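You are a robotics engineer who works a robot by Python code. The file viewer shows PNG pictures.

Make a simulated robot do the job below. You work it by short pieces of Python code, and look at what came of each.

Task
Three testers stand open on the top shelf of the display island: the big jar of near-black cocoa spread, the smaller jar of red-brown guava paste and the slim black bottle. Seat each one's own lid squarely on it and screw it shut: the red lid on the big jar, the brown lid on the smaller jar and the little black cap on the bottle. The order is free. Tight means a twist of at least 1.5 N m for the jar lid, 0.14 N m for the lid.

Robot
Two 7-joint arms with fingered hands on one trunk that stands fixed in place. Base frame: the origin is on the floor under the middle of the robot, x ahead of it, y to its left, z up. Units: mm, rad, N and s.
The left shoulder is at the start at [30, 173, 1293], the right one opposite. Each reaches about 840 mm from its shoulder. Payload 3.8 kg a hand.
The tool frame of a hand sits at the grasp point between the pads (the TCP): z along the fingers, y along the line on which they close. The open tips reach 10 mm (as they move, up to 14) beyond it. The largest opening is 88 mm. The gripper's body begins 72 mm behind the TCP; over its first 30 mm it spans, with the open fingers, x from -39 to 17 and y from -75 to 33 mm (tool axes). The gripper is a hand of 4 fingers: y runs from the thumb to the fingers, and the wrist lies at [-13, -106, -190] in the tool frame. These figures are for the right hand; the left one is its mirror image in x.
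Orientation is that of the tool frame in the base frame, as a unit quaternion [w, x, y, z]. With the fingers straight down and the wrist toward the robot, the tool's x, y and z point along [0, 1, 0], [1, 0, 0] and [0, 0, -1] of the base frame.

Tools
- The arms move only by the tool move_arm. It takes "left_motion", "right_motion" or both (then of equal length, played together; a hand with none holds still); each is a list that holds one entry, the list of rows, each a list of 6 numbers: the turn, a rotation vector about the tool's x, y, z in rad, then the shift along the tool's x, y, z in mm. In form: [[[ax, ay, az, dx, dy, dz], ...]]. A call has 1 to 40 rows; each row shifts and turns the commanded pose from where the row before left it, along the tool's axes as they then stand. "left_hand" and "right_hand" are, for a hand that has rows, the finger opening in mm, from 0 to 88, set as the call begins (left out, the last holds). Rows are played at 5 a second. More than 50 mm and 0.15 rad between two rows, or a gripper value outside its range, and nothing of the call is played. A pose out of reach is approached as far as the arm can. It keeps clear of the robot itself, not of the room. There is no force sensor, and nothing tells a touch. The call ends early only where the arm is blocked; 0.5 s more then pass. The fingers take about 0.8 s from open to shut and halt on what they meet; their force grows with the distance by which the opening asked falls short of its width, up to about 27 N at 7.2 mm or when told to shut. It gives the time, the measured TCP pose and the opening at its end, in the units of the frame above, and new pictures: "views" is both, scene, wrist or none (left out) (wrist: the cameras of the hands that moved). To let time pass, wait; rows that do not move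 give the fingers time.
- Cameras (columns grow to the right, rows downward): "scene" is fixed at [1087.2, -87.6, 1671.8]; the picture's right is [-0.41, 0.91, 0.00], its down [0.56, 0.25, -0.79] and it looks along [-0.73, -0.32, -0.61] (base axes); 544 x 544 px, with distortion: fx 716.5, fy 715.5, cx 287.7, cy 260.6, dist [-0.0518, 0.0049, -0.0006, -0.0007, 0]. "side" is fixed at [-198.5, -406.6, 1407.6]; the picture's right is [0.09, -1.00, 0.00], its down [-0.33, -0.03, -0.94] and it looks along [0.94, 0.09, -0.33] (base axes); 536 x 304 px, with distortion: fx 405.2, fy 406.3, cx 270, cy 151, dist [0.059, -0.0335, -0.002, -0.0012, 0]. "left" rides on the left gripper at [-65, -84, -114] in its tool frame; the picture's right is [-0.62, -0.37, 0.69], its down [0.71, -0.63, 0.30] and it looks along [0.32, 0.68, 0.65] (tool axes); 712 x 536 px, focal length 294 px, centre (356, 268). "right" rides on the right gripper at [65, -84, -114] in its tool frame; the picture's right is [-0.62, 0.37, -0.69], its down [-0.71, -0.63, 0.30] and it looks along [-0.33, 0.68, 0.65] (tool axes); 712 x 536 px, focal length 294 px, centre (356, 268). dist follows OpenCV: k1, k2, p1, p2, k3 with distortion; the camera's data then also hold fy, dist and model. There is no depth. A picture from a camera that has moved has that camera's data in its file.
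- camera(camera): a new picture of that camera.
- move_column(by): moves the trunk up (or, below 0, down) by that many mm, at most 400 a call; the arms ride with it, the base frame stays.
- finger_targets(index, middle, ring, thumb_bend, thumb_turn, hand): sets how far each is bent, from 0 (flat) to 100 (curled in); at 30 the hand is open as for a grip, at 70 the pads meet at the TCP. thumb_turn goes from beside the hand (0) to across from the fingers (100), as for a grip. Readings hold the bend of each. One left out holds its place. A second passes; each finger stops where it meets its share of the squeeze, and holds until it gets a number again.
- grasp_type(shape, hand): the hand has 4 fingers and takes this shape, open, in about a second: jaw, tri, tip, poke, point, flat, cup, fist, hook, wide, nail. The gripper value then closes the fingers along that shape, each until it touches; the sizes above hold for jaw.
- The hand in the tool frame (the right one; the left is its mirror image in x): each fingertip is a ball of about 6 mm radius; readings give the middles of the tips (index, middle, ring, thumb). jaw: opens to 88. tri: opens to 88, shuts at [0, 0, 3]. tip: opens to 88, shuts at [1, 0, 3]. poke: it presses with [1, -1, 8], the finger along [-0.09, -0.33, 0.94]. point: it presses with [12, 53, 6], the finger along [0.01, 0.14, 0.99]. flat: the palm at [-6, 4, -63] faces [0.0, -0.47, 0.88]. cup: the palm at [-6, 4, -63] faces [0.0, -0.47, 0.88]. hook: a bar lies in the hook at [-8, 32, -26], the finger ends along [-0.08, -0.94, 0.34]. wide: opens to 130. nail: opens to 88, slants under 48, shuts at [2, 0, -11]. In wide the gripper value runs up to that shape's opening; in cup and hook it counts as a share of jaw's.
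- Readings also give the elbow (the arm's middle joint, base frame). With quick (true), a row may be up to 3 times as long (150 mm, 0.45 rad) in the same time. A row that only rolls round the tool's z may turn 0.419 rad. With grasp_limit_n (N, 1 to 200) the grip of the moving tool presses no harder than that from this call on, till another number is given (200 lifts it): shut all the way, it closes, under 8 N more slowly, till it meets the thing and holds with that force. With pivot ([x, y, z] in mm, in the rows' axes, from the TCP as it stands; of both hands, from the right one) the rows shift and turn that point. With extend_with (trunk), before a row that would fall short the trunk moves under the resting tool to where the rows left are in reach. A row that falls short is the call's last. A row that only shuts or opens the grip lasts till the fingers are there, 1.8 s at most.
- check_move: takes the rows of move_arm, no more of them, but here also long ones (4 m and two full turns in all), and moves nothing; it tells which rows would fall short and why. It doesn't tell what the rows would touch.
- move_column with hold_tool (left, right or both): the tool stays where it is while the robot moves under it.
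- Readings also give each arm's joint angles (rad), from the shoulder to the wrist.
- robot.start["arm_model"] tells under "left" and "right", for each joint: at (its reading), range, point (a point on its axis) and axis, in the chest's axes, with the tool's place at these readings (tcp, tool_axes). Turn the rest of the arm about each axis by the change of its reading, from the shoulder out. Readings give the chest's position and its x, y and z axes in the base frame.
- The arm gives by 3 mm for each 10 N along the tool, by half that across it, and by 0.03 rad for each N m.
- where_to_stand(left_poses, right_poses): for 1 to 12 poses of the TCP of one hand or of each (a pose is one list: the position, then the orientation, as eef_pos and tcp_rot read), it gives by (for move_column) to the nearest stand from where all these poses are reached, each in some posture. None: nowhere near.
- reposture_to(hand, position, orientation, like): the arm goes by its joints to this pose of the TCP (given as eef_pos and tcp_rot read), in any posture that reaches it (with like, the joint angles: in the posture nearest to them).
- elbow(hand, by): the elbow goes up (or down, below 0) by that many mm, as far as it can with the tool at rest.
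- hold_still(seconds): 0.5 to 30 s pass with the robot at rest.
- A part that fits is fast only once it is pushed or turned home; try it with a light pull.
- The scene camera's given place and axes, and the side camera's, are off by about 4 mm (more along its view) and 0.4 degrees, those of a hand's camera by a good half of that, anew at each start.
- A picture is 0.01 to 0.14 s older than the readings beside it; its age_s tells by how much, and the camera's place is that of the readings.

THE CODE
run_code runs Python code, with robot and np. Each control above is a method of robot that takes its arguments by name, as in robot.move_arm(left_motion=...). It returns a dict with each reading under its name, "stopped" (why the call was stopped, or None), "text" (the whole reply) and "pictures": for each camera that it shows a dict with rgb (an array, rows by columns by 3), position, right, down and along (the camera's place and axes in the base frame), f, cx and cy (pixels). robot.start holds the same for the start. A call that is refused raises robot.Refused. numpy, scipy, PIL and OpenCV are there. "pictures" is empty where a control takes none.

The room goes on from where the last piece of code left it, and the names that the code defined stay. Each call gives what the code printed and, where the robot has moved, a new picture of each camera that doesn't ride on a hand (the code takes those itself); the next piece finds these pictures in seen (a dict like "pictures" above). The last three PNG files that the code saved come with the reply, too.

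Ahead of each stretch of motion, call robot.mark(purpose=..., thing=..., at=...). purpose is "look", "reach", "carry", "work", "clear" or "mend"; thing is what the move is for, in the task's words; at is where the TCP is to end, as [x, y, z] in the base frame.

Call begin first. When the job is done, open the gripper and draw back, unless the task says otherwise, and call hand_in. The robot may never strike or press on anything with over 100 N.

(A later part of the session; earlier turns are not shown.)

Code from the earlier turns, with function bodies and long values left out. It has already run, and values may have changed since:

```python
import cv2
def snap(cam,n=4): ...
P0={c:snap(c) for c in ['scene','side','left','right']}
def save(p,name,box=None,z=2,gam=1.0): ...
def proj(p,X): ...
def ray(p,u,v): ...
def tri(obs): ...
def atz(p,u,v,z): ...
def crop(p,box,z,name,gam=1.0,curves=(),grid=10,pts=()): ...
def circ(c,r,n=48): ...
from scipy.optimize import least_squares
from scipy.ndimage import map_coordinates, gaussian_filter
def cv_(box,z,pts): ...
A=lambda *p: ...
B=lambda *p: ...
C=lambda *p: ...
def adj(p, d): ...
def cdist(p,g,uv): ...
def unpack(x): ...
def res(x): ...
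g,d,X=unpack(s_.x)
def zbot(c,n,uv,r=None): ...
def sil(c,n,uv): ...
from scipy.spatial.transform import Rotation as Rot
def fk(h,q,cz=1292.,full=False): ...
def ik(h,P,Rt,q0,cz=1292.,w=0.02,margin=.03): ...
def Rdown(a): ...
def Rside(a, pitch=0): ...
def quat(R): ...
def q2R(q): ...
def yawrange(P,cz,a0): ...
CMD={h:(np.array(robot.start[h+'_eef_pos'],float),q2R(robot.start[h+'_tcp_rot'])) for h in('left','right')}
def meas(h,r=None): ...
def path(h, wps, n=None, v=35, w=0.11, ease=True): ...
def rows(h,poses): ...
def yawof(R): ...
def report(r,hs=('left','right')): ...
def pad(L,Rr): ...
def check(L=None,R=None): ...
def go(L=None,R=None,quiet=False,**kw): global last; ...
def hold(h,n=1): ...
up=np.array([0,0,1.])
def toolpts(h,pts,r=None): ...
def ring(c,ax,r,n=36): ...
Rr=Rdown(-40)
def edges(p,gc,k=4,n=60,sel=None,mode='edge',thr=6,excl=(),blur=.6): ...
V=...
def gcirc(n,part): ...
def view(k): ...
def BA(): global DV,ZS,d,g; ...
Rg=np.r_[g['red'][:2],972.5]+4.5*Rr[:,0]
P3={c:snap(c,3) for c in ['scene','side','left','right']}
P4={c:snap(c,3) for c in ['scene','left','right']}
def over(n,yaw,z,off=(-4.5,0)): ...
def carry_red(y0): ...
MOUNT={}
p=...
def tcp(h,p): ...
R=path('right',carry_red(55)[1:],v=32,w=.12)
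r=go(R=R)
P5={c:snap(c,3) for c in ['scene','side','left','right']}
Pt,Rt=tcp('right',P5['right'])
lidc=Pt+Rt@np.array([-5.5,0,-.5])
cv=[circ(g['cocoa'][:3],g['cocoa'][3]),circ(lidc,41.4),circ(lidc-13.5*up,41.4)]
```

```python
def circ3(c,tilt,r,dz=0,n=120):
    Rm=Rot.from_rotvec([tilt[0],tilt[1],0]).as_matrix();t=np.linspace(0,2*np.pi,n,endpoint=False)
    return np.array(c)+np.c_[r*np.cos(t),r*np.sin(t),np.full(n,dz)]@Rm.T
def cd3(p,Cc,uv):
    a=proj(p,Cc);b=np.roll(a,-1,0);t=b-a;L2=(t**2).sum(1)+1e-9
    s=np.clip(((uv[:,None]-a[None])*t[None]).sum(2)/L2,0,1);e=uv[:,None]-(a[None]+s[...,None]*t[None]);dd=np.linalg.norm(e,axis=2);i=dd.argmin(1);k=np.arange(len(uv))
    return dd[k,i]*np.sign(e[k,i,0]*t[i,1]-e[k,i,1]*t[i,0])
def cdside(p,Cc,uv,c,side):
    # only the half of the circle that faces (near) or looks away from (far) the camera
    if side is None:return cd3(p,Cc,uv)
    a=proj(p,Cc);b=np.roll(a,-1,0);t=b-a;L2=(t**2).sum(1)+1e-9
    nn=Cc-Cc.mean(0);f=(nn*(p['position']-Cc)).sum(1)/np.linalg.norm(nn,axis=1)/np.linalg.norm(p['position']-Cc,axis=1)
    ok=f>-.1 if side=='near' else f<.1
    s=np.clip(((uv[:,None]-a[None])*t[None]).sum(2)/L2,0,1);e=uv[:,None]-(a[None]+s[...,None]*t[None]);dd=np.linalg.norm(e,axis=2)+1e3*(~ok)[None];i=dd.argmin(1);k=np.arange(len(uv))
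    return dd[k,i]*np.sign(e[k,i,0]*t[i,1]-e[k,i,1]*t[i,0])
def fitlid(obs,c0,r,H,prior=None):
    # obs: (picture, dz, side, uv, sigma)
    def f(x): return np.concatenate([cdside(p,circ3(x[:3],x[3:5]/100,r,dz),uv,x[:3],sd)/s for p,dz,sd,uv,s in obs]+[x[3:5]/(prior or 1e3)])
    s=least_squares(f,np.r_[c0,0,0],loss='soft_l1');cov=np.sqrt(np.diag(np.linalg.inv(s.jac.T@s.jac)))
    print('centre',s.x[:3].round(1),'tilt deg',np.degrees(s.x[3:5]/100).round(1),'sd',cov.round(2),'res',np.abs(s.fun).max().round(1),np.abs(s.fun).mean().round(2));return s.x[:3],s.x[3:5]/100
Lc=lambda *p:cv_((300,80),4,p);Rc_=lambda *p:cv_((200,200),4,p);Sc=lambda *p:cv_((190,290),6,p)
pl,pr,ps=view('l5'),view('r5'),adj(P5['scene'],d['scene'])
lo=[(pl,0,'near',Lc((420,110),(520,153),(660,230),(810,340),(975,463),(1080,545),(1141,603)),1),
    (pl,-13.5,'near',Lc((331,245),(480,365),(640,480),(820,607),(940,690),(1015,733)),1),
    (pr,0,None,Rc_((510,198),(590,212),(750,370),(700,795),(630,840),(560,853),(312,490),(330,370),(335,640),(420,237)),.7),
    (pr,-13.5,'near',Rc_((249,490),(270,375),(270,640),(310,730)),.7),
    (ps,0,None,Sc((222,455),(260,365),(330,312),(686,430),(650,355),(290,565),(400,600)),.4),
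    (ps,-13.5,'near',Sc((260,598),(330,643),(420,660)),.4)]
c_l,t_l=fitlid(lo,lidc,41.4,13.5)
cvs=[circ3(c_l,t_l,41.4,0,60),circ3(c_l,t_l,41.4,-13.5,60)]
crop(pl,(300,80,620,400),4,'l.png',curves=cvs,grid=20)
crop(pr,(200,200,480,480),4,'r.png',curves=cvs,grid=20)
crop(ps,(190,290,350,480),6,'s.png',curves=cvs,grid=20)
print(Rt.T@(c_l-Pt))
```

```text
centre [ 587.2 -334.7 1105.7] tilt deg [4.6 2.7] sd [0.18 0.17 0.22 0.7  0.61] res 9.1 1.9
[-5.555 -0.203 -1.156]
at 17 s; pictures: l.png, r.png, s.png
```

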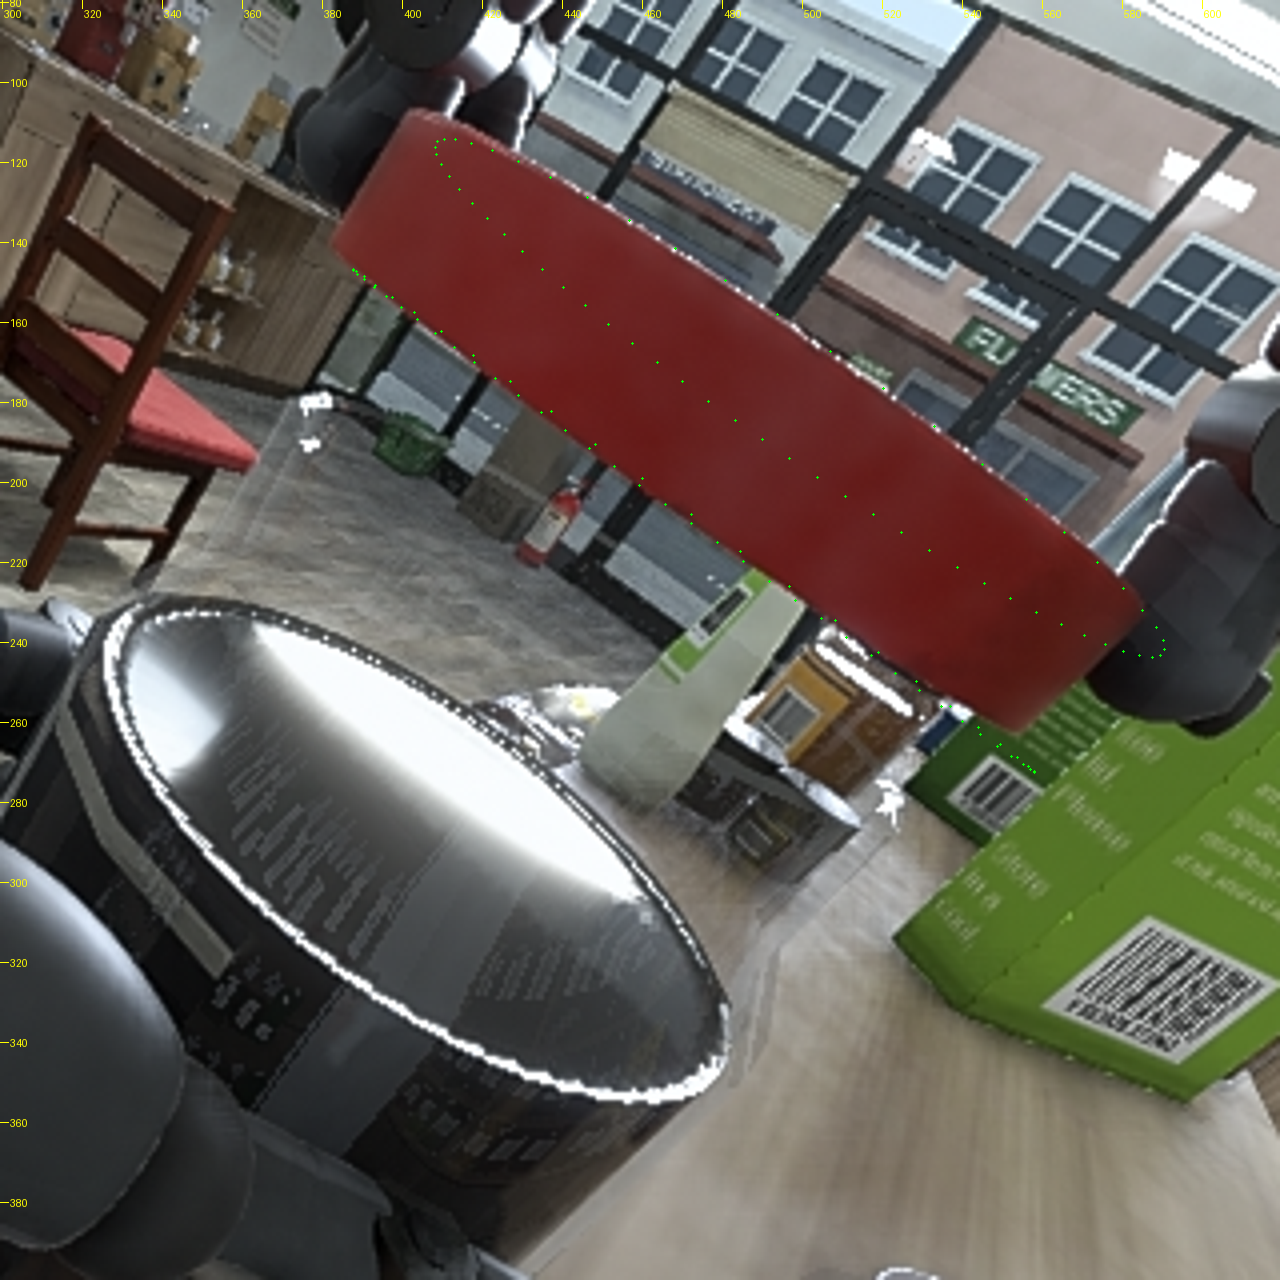

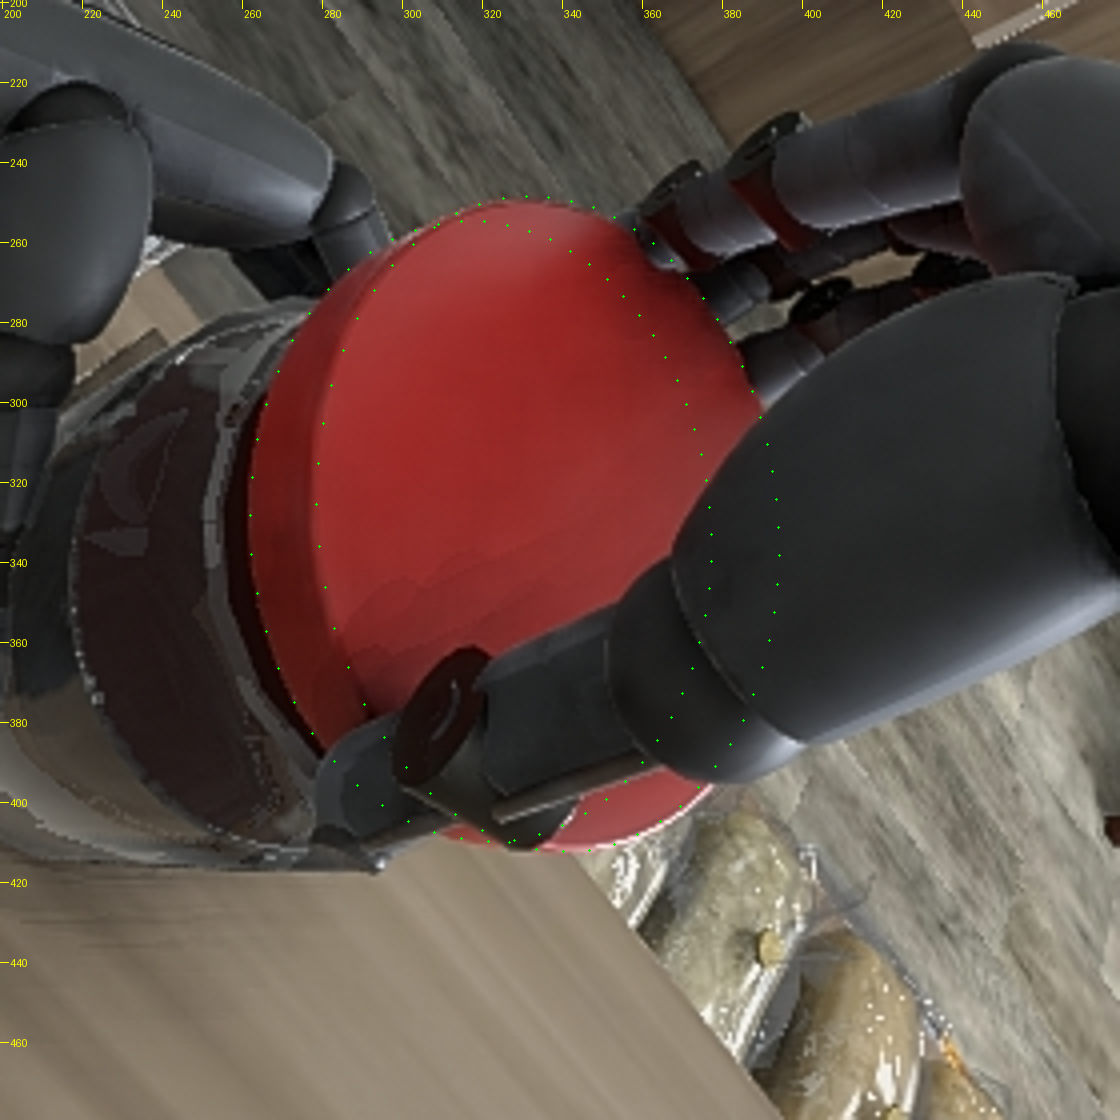

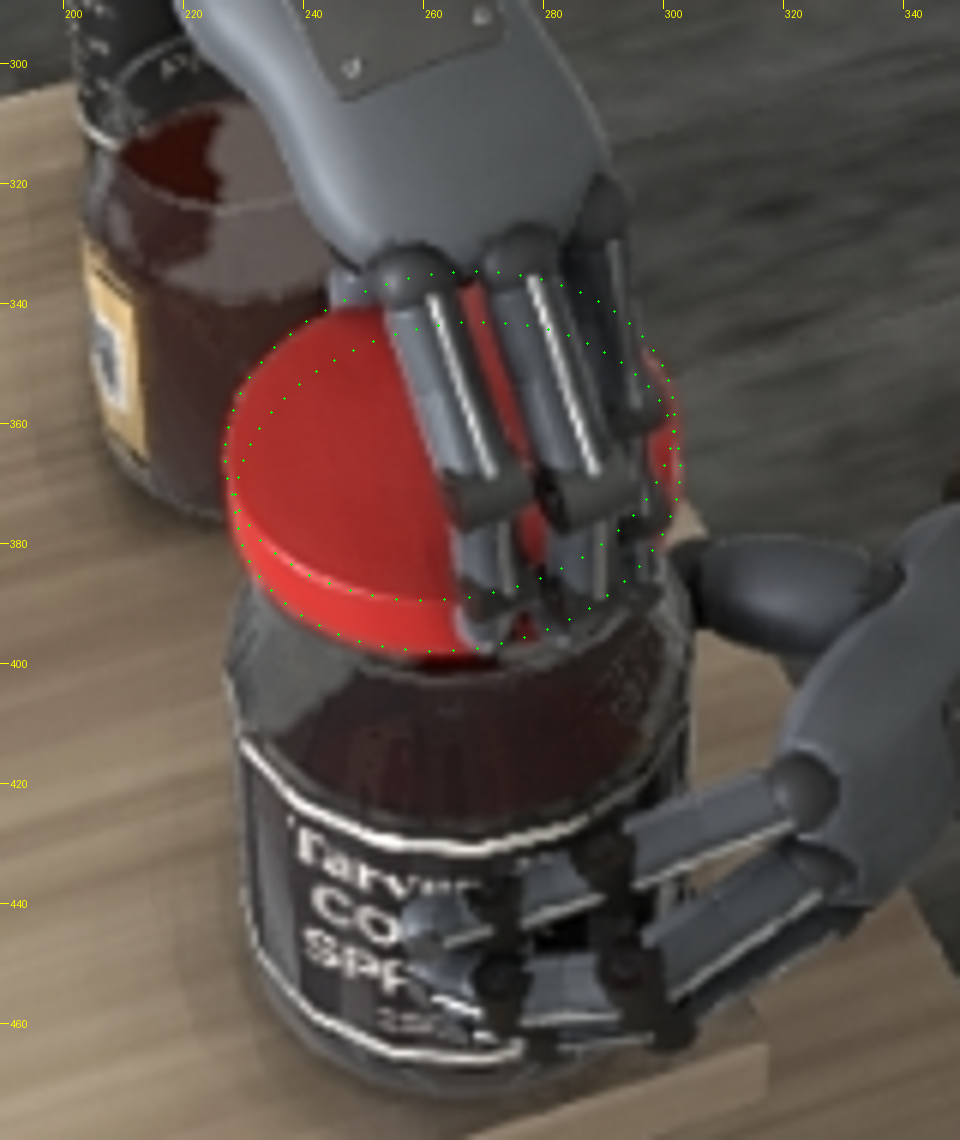

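```python
def enh(p,k=2.5,s=4):
    a=p['rgb'].astype(float);b=gaussian_filter(a,(s,s,0));q=dict(p);q['rgb']=np.clip(60+(b*.6)+(a-b)*k,0,255).astype(np.uint8);return q
pL=snap('left',8);print(pL['position'],P5['left']['position'],P4['left']['position'],P3['left']['position'])
crop(enh(pL),(340,160,550,330),7,'l.png',grid=20)
pS=snap('scene',8);crop(enh(pS,2),(215,325,315,430),12,'s.png',grid=10)
pD=snap('side',8);crop(enh(pD,2),(235,140,305,240),12,'d.png',grid=10,curves=[])
```

```text
[ 474.5 -265.  1101. ] [ 474.5 -265.  1101. ] [ 473.8 -264.8 1099.2] [ 474.2 -265.8 1100.3]
at 17 s; pictures: l.png, s.png, d.png
```

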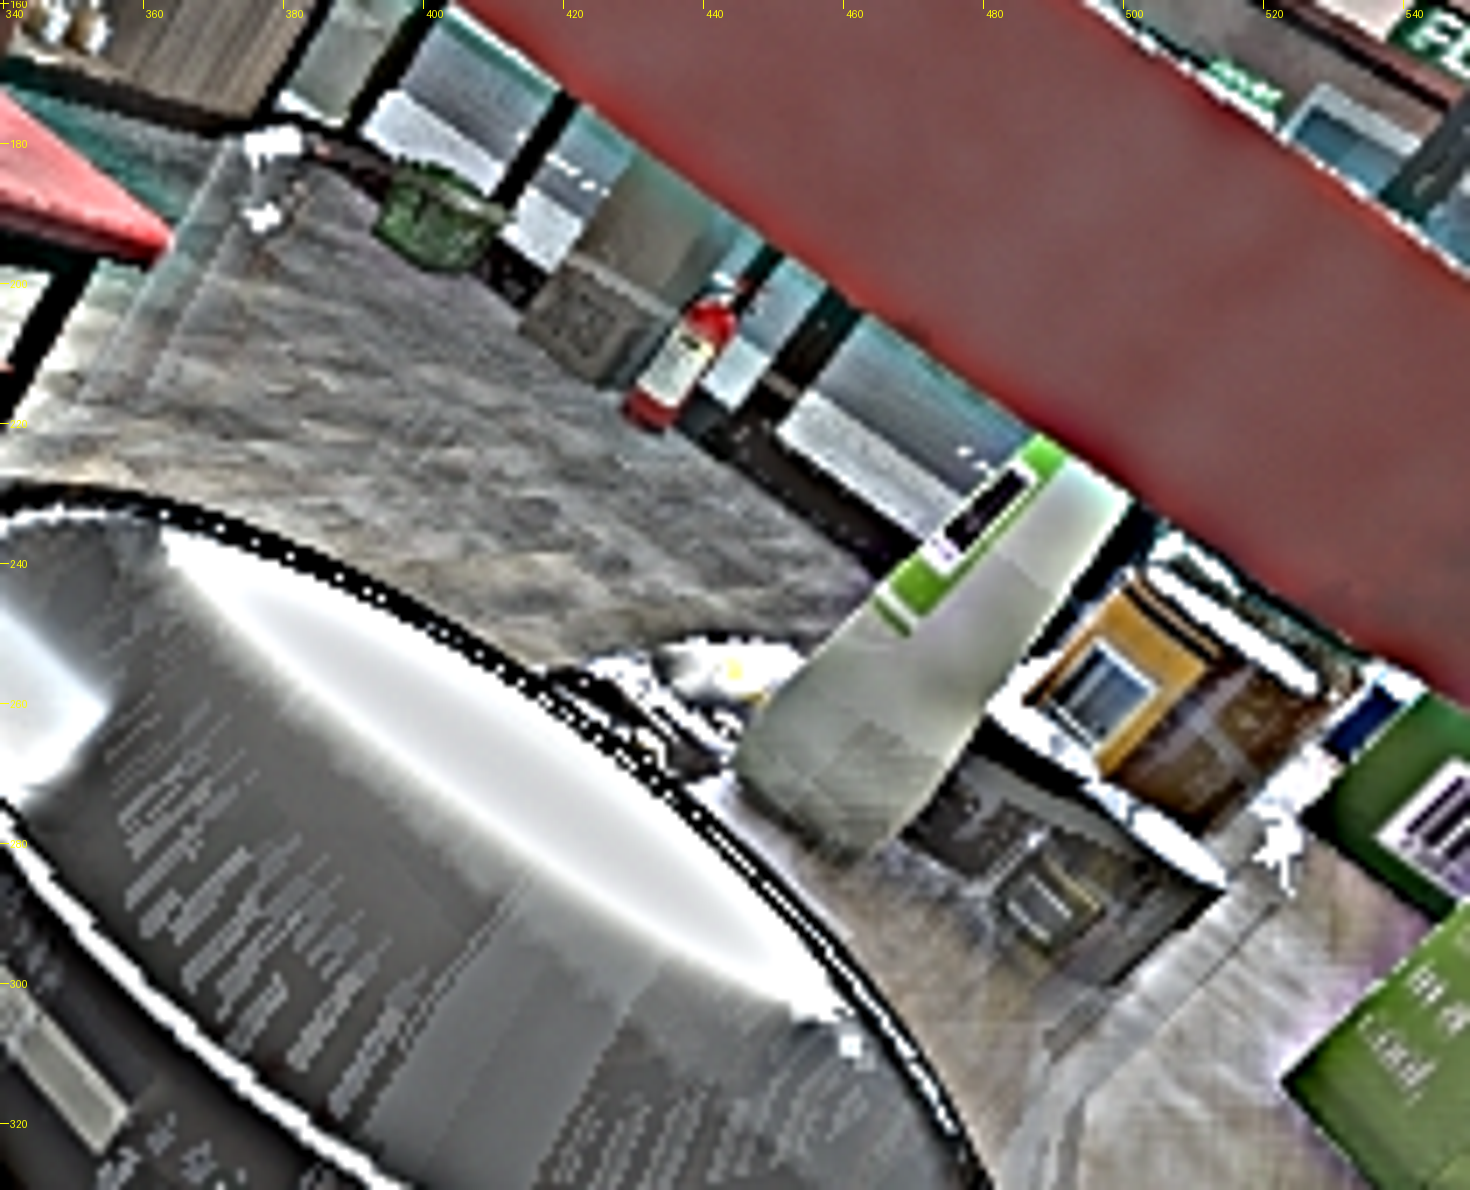

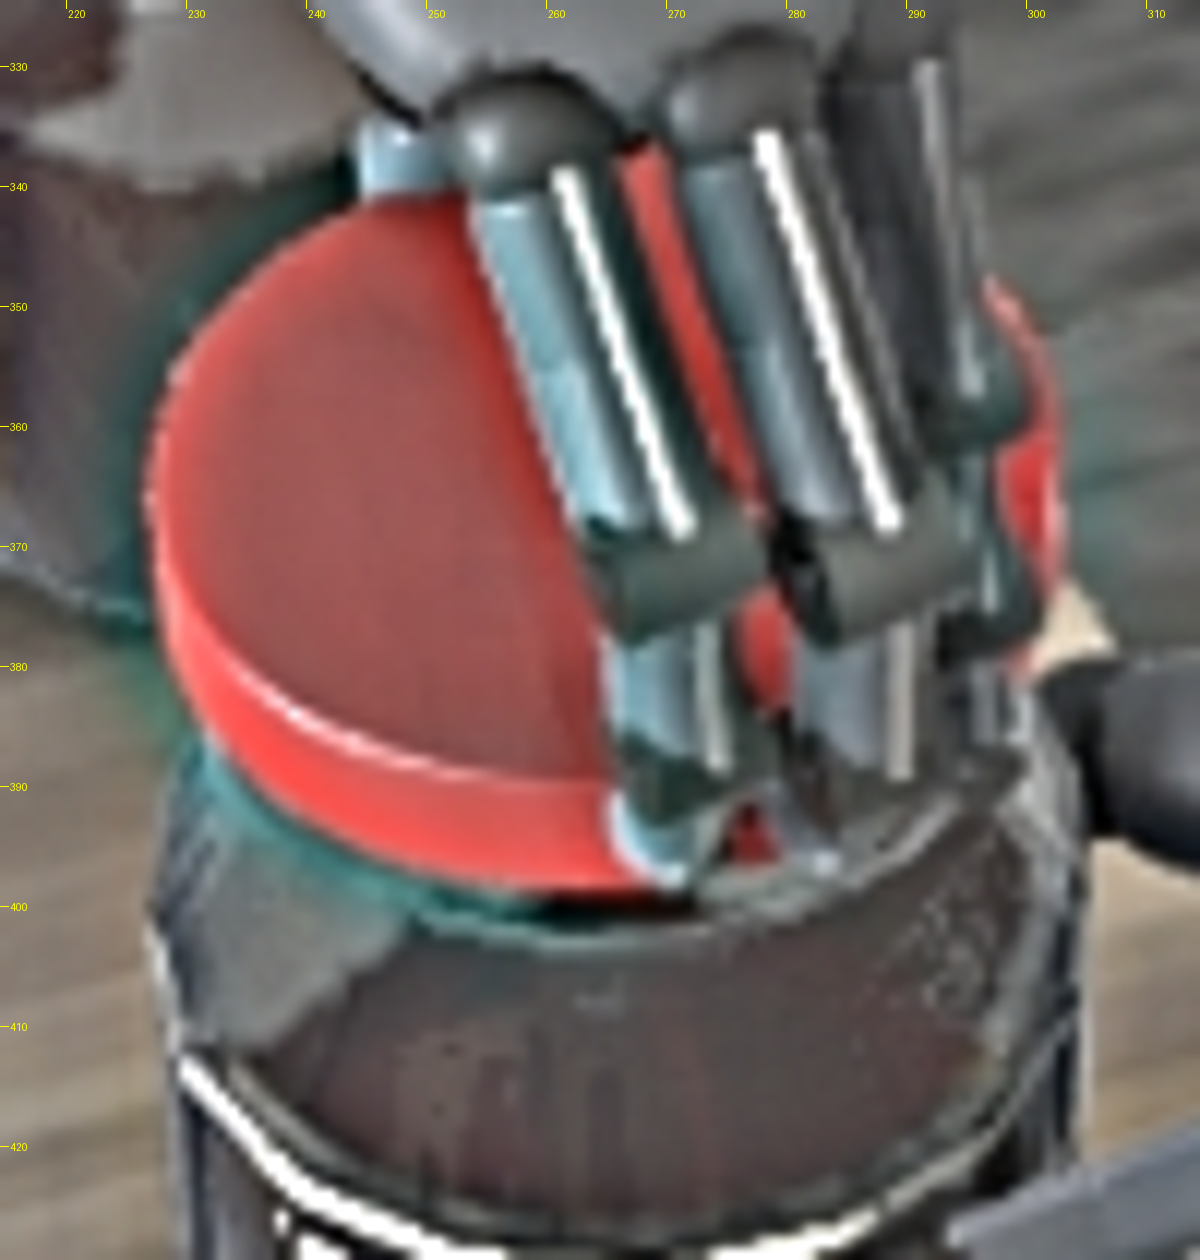

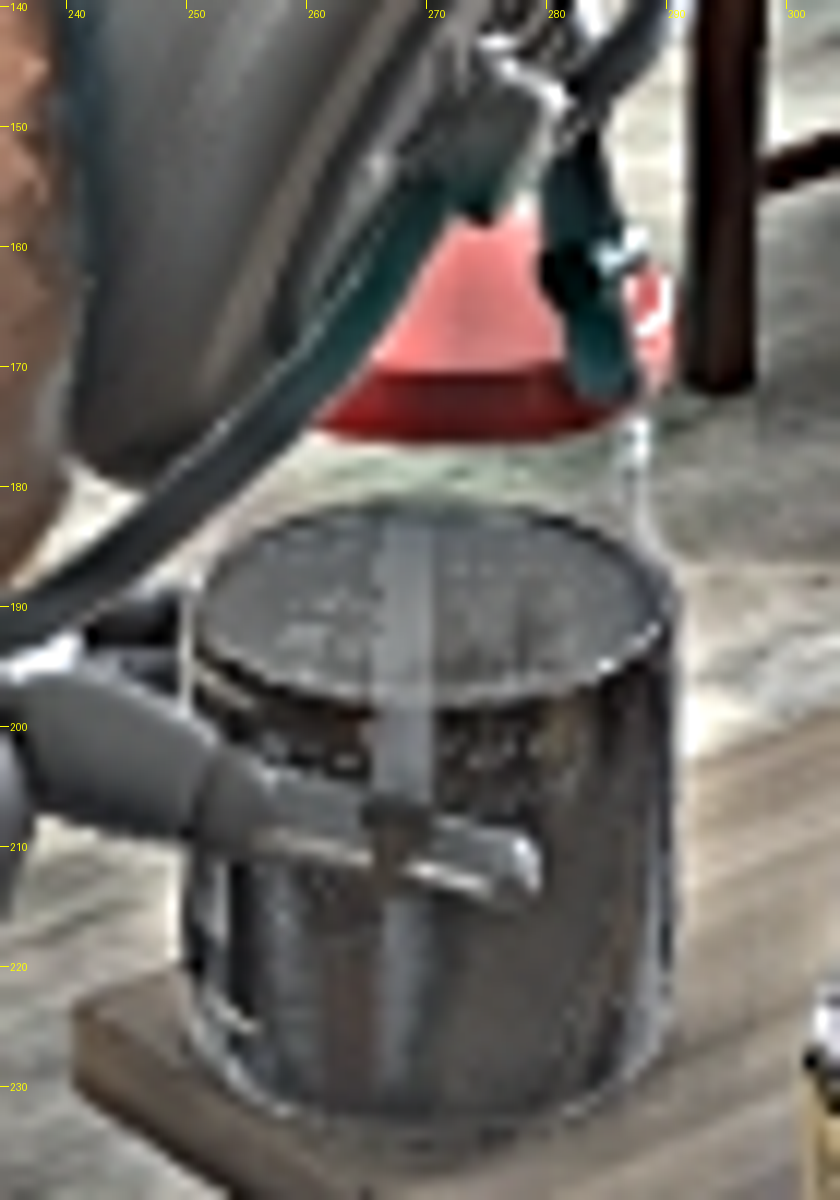

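```python
def shift(a,b,box,m=5):
    A_=cv2.cvtColor(a['rgb'],cv2.COLOR_RGB2GRAY).astype(np.float32);B_=cv2.cvtColor(b['rgb'],cv2.COLOR_RGB2GRAY).astype(np.float32)
    x0,y0,x1,y1=box;z=8
    T=cv2.resize(A_[y0:y1,x0:x1],None,fx=z,fy=z,interpolation=cv2.INTER_CUBIC);I=cv2.resize(B_[y0-m:y1+m,x0-m:x1+m],None,fx=z,fy=z,interpolation=cv2.INTER_CUBIC)
    _,v,_,l=cv2.minMaxLoc(cv2.matchTemplate(I,T,cv2.TM_CCOEFF_NORMED));return np.array(l)/z-m,round(v,2)
print('jar shift scene',shift(P0['scene'],pS,(232,412,262,440)),shift(P0['scene'],pS,(230,440,254,468)),'side',shift(P0['side'],pD,(254,180,292,200)),shift(P0['side'],pD,(258,216,292,236)))
print('left view 4->5',shift(P4['left'],P5['left'],(500,390,600,500)),shift(P4['left'],P5['left'],(320,260,420,340)))
def joint(obs,views,init,dims,priors={}):
    # obs: (view, thing, dz, radius, side, uv, sigma); views: name->(picture,movable)
    th=list(init);mv=[k for k in views if views[k][1]];sv=np.array([1.3,1.3,1.3,.003,.003,.003])
    def un(x):
        T={n:(x[5*i:5*i+3],x[5*i+3:5*i+5]/100) for i,n in enumerate(th)};o=5*len(th)
        W={k:(adj(views[k][0],x[o+6*mv.index(k):o+6*mv.index(k)+6]*sv) if k in mv else views[k][0]) for k in views};return T,W
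    def f(x):
        T,W=un(x);r=[]
        for k,n,dz,rad,sd,uv,s in obs:
            if len(uv)==0:continue
            if isinstance(sd,str) and sd=='end':
                # the two points where the circle is widest in the picture
                Cc=circ3(*T[n],rad,dz,360);dv=T[n][0]-W[k]['position'];side=np.cross(dv,[0,0,1.]);side/=np.linalg.norm(side)
                ang=((Cc-W[k]['position'])@side)/((Cc-W[k]['position'])[:,:2]@dv[:2])
                e=proj(W[k],Cc[[ang.argmin(),ang.argmax()]])
                for q in uv: j=np.argmin(np.linalg.norm(e-q,axis=1));r.append((e[j]-q)/s)
            else: r.append(cdside(W[k],circ3(*T[n],rad,dz),uv,None,sd)/s*min(1,np.sqrt(10/len(uv))))
        for n,(c,sc_,st) in priors.items(): r+= [(T[n][0]-c)/sc_,T[n][1]/st]
        r.append(x[5*len(th):]);return np.concatenate(r)
    x0=np.r_[np.ravel([np.r_[init[n],0,0] for n in th]),np.zeros(6*len(mv))]
    s=least_squares(f,x0,loss='soft_l1',diff_step=None,x_scale=1.,max_nfev=60);T,W=un(s.x)
    for n in th:print(n,T[n][0].round(1),'tilt',np.degrees(T[n][1]).round(1))
    print('view offsets',s.x[5*len(th):].round(1),'res',np.abs(s.fun).max().round(1),np.abs(s.fun).mean().round(2));return T,W
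S12=lambda *p:cv_((215,325),12,p);D12=lambda *p:cv_((235,140),12,p);L7=lambda *p:cv_((340,160),7,p)
views={'l':(pl,1),'r':(pr,1),'s':(ps,0),'d':(adj(pD,d['side']),0)}
m={id(pl):'l',id(pr):'r',id(ps):'s'}
obs=[(m[id(p)],'lid',dz,41.4,sd,uv,s) for p,dz,sd,uv,s in lo]
obs+=[('l','lid',-13.5,41.4,'end',Lc((331,245),(1015,733)),1),('l','lid',0,41.4,'end',Lc((410,112),(1143,606)),1.5),
 ('d','lid',0,41.4,'near',D12((400,372),(480,371),(550,364),(675,310)),.4),('d','lid',-13.5,41.4,'near',D12((340,434),(450,442),(560,435)),.4),
 ('l','jar',0,38.5,'end',L7((237,135),(1297,880)),1.5),
 ('s','jar',0,37.1,'near',S12((430,915),(560,937),(700,925),(800,895),(900,843)),.5),
 ('r','jar',0,38.5,'near',Rc_((205,500),(215,420),(212,600),(250,700)),1),
 ('l','brown',0,33.6,None,edges(pl,g['brown'],4),.5)]
T,W=joint(obs,views,{'lid':c_l,'jar':g['cocoa'][:3],'brown':g['brown'][:3]},None,{'brown':(g['brown'][:3],.3,.002),'jar':(g['cocoa'][:3]+[0,-1.2,0],.8,.005)})
cvs=[circ3(*T['lid'],41.4,0,60),circ3(*T['lid'],41.4,-13.5,60),circ3(*T['jar'],38.5,0,60)]
crop(W['l'],(300,80,620,400),4,'l.png',curves=cvs,grid=20)
crop(W['r'],(200,200,480,480),4,'r.png',curves=cvs,grid=20)
crop(W['s'],(190,290,350,480),6,'s.png',curves=cvs,grid=20)
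```

```text
jar shift scene (array([-0.875, -0.25 ]), 0.92) (array([-0.75 , -0.125]), 0.96) side (array([0.875, 0.125]), 0.96) (array([0.75 , 0.125]), 0.98)
left view 4->5 (array([-0.625, -0.5  ]), 1.0) (array([-0.25 , -0.875]), 0.88)
lid [ 589.  -333.9 1105.7] tilt [2.9 0.7]
jar [ 586.7 -333.6 1079.5] tilt [ 0.1 -0. ]
brown [ 587.5 -528.9  975.2] tilt [0.1 0. ]
view offsets [ 0.9  1.6  1.1 -0.1 -0.9  1.3  0.9 -0.2  1.  -0.   0.2 -0.2] res 4.5 0.59
at 17 s; pictures: l.png, r.png, s.png
```

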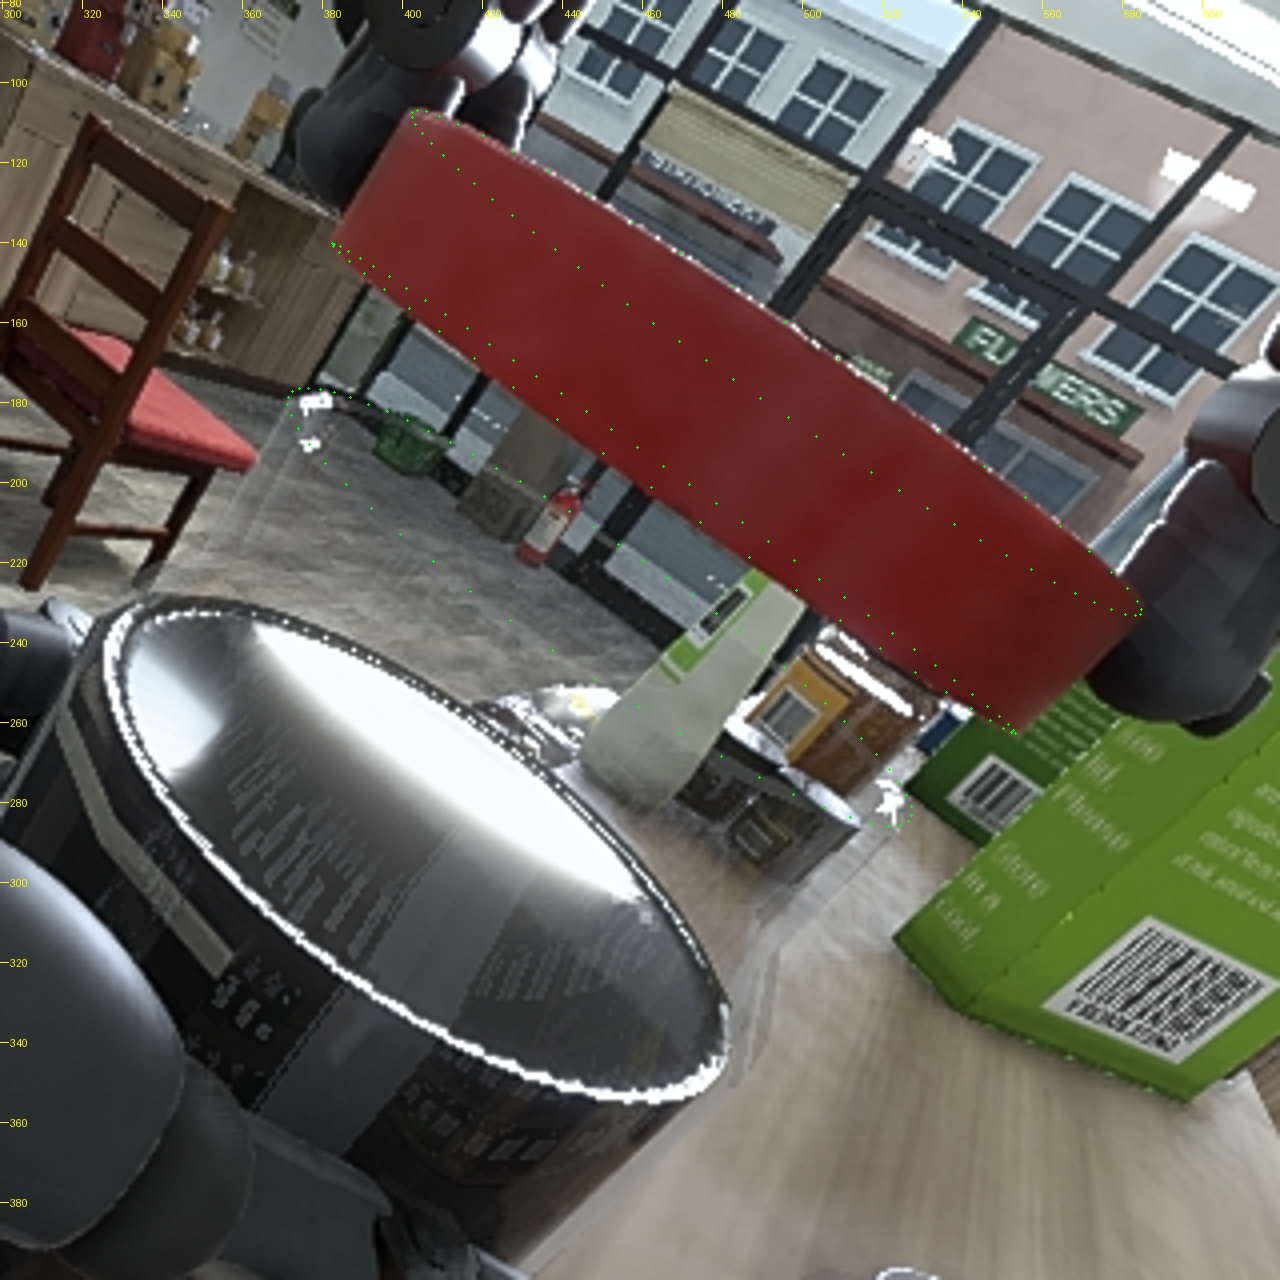

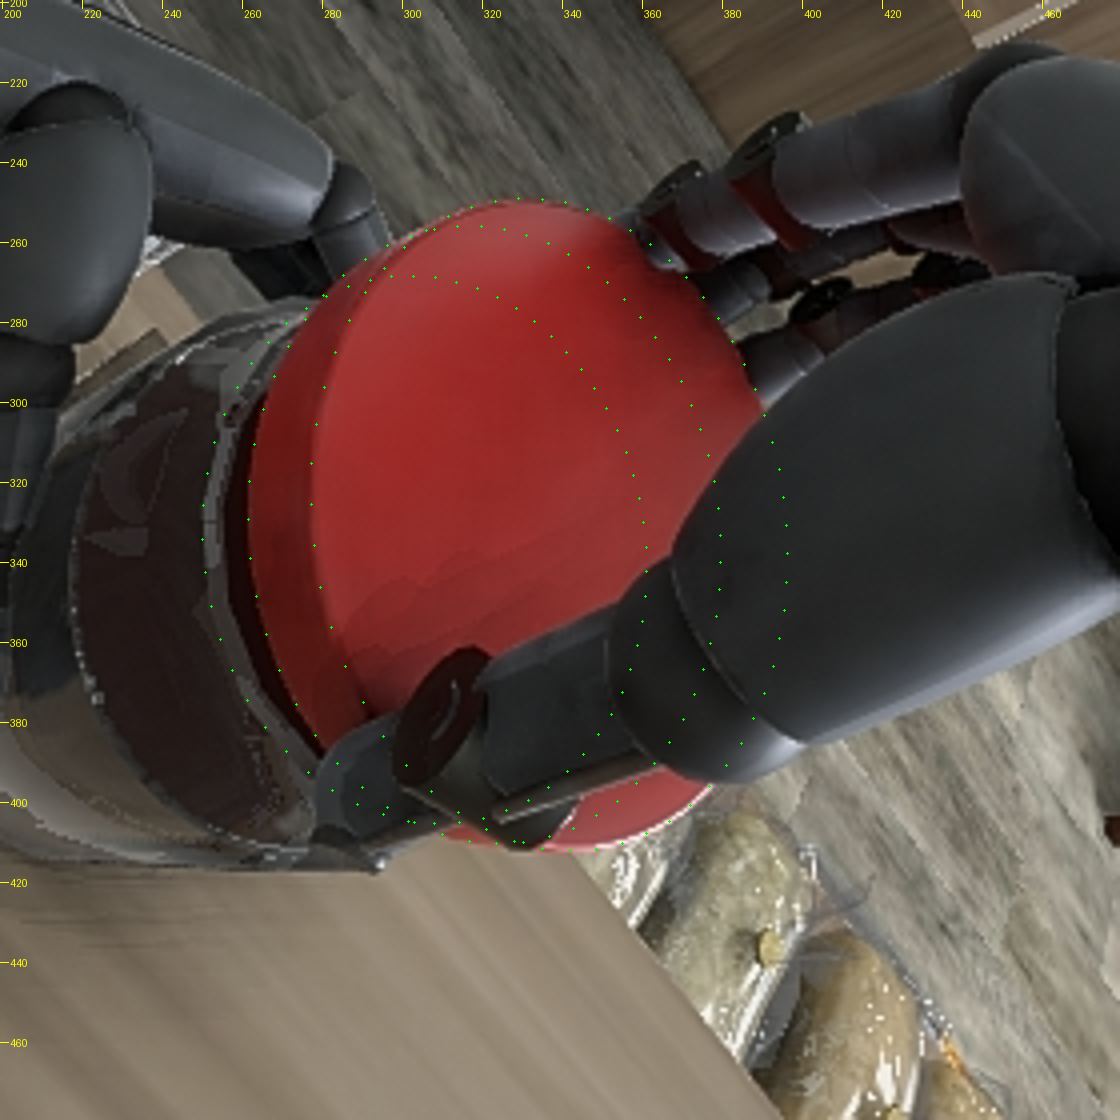

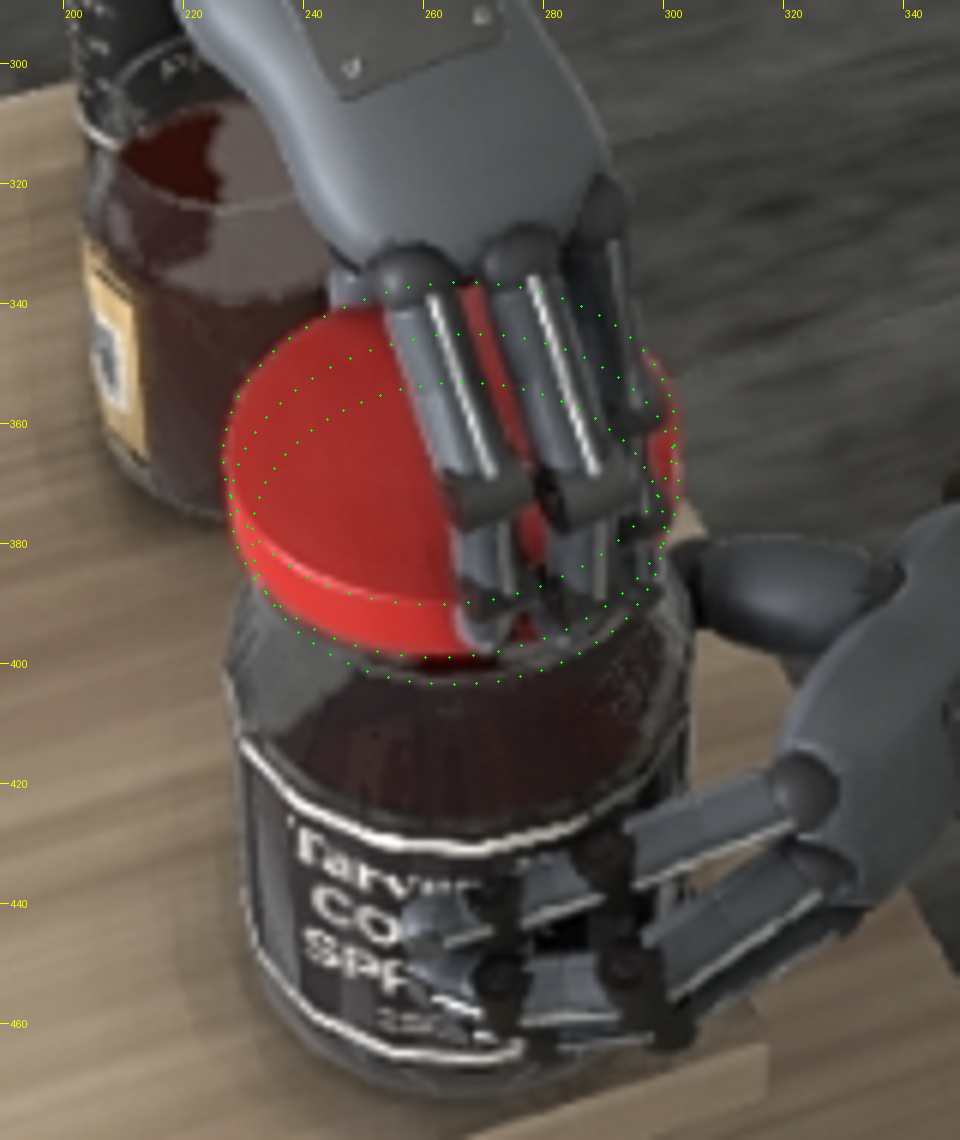

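```python
def setgrip(c,t):
    # frame of the held lid in the commanded tool frame
    global GP,GR
    P,R=CMD['right'];Rl=Rot.from_rotvec([t[0],t[1],0]).as_matrix()@Rdown(yawof(R))
    GP=R.T@(np.array(c)-P);GR=R.T@Rl
def lidpose(xy,z,yaw):
    R=Rdown(yaw)@GR.T;return (np.r_[xy[:2],z]-R@GP,R)
setgrip(*T['lid']);J=T['jar'][0].copy();print(GP)
R=path('right',[lidpose(J,1097,55),lidpose(J,1085,55)],n=6)
r=go(R=R)
def looks(tag=None,n=3):
    o={c:snap(c,n) for c in ['scene','side','left','right']}
    return {c:adj(o[c],d[c]) for c in o}
def lidnow(r=None):
    P,R=meas('right',r);return P+R@GP
Q=looks();print(lidnow())
crop(Q['left'],(300,80,620,400),4,'l.png',grid=20)
crop(Q['right'],(200,200,480,480),4,'r.png',grid=20)
crop(Q['scene'],(190,290,350,480),6,'s.png',grid=20)
```

```text
[-8.211 -0.039 -1.688]
t 19.1 stopped None
right [ 580.7 -329.7 1082.1] err [ 0.7 -0.7 -0.9] [ 0.002  0.003 -0.007] yaw 54.5 w 78.1 tips [[4.2, 42.7, 4.2], [-10.1, 46.0, 2.4], [-24.2, 41.7, 0.2], [-1.1, -44.6, 3.5]]
[ 587.351 -334.4   1084.085]
at 19 s; pictures: scene, side, l.png, r.png, s.png
```

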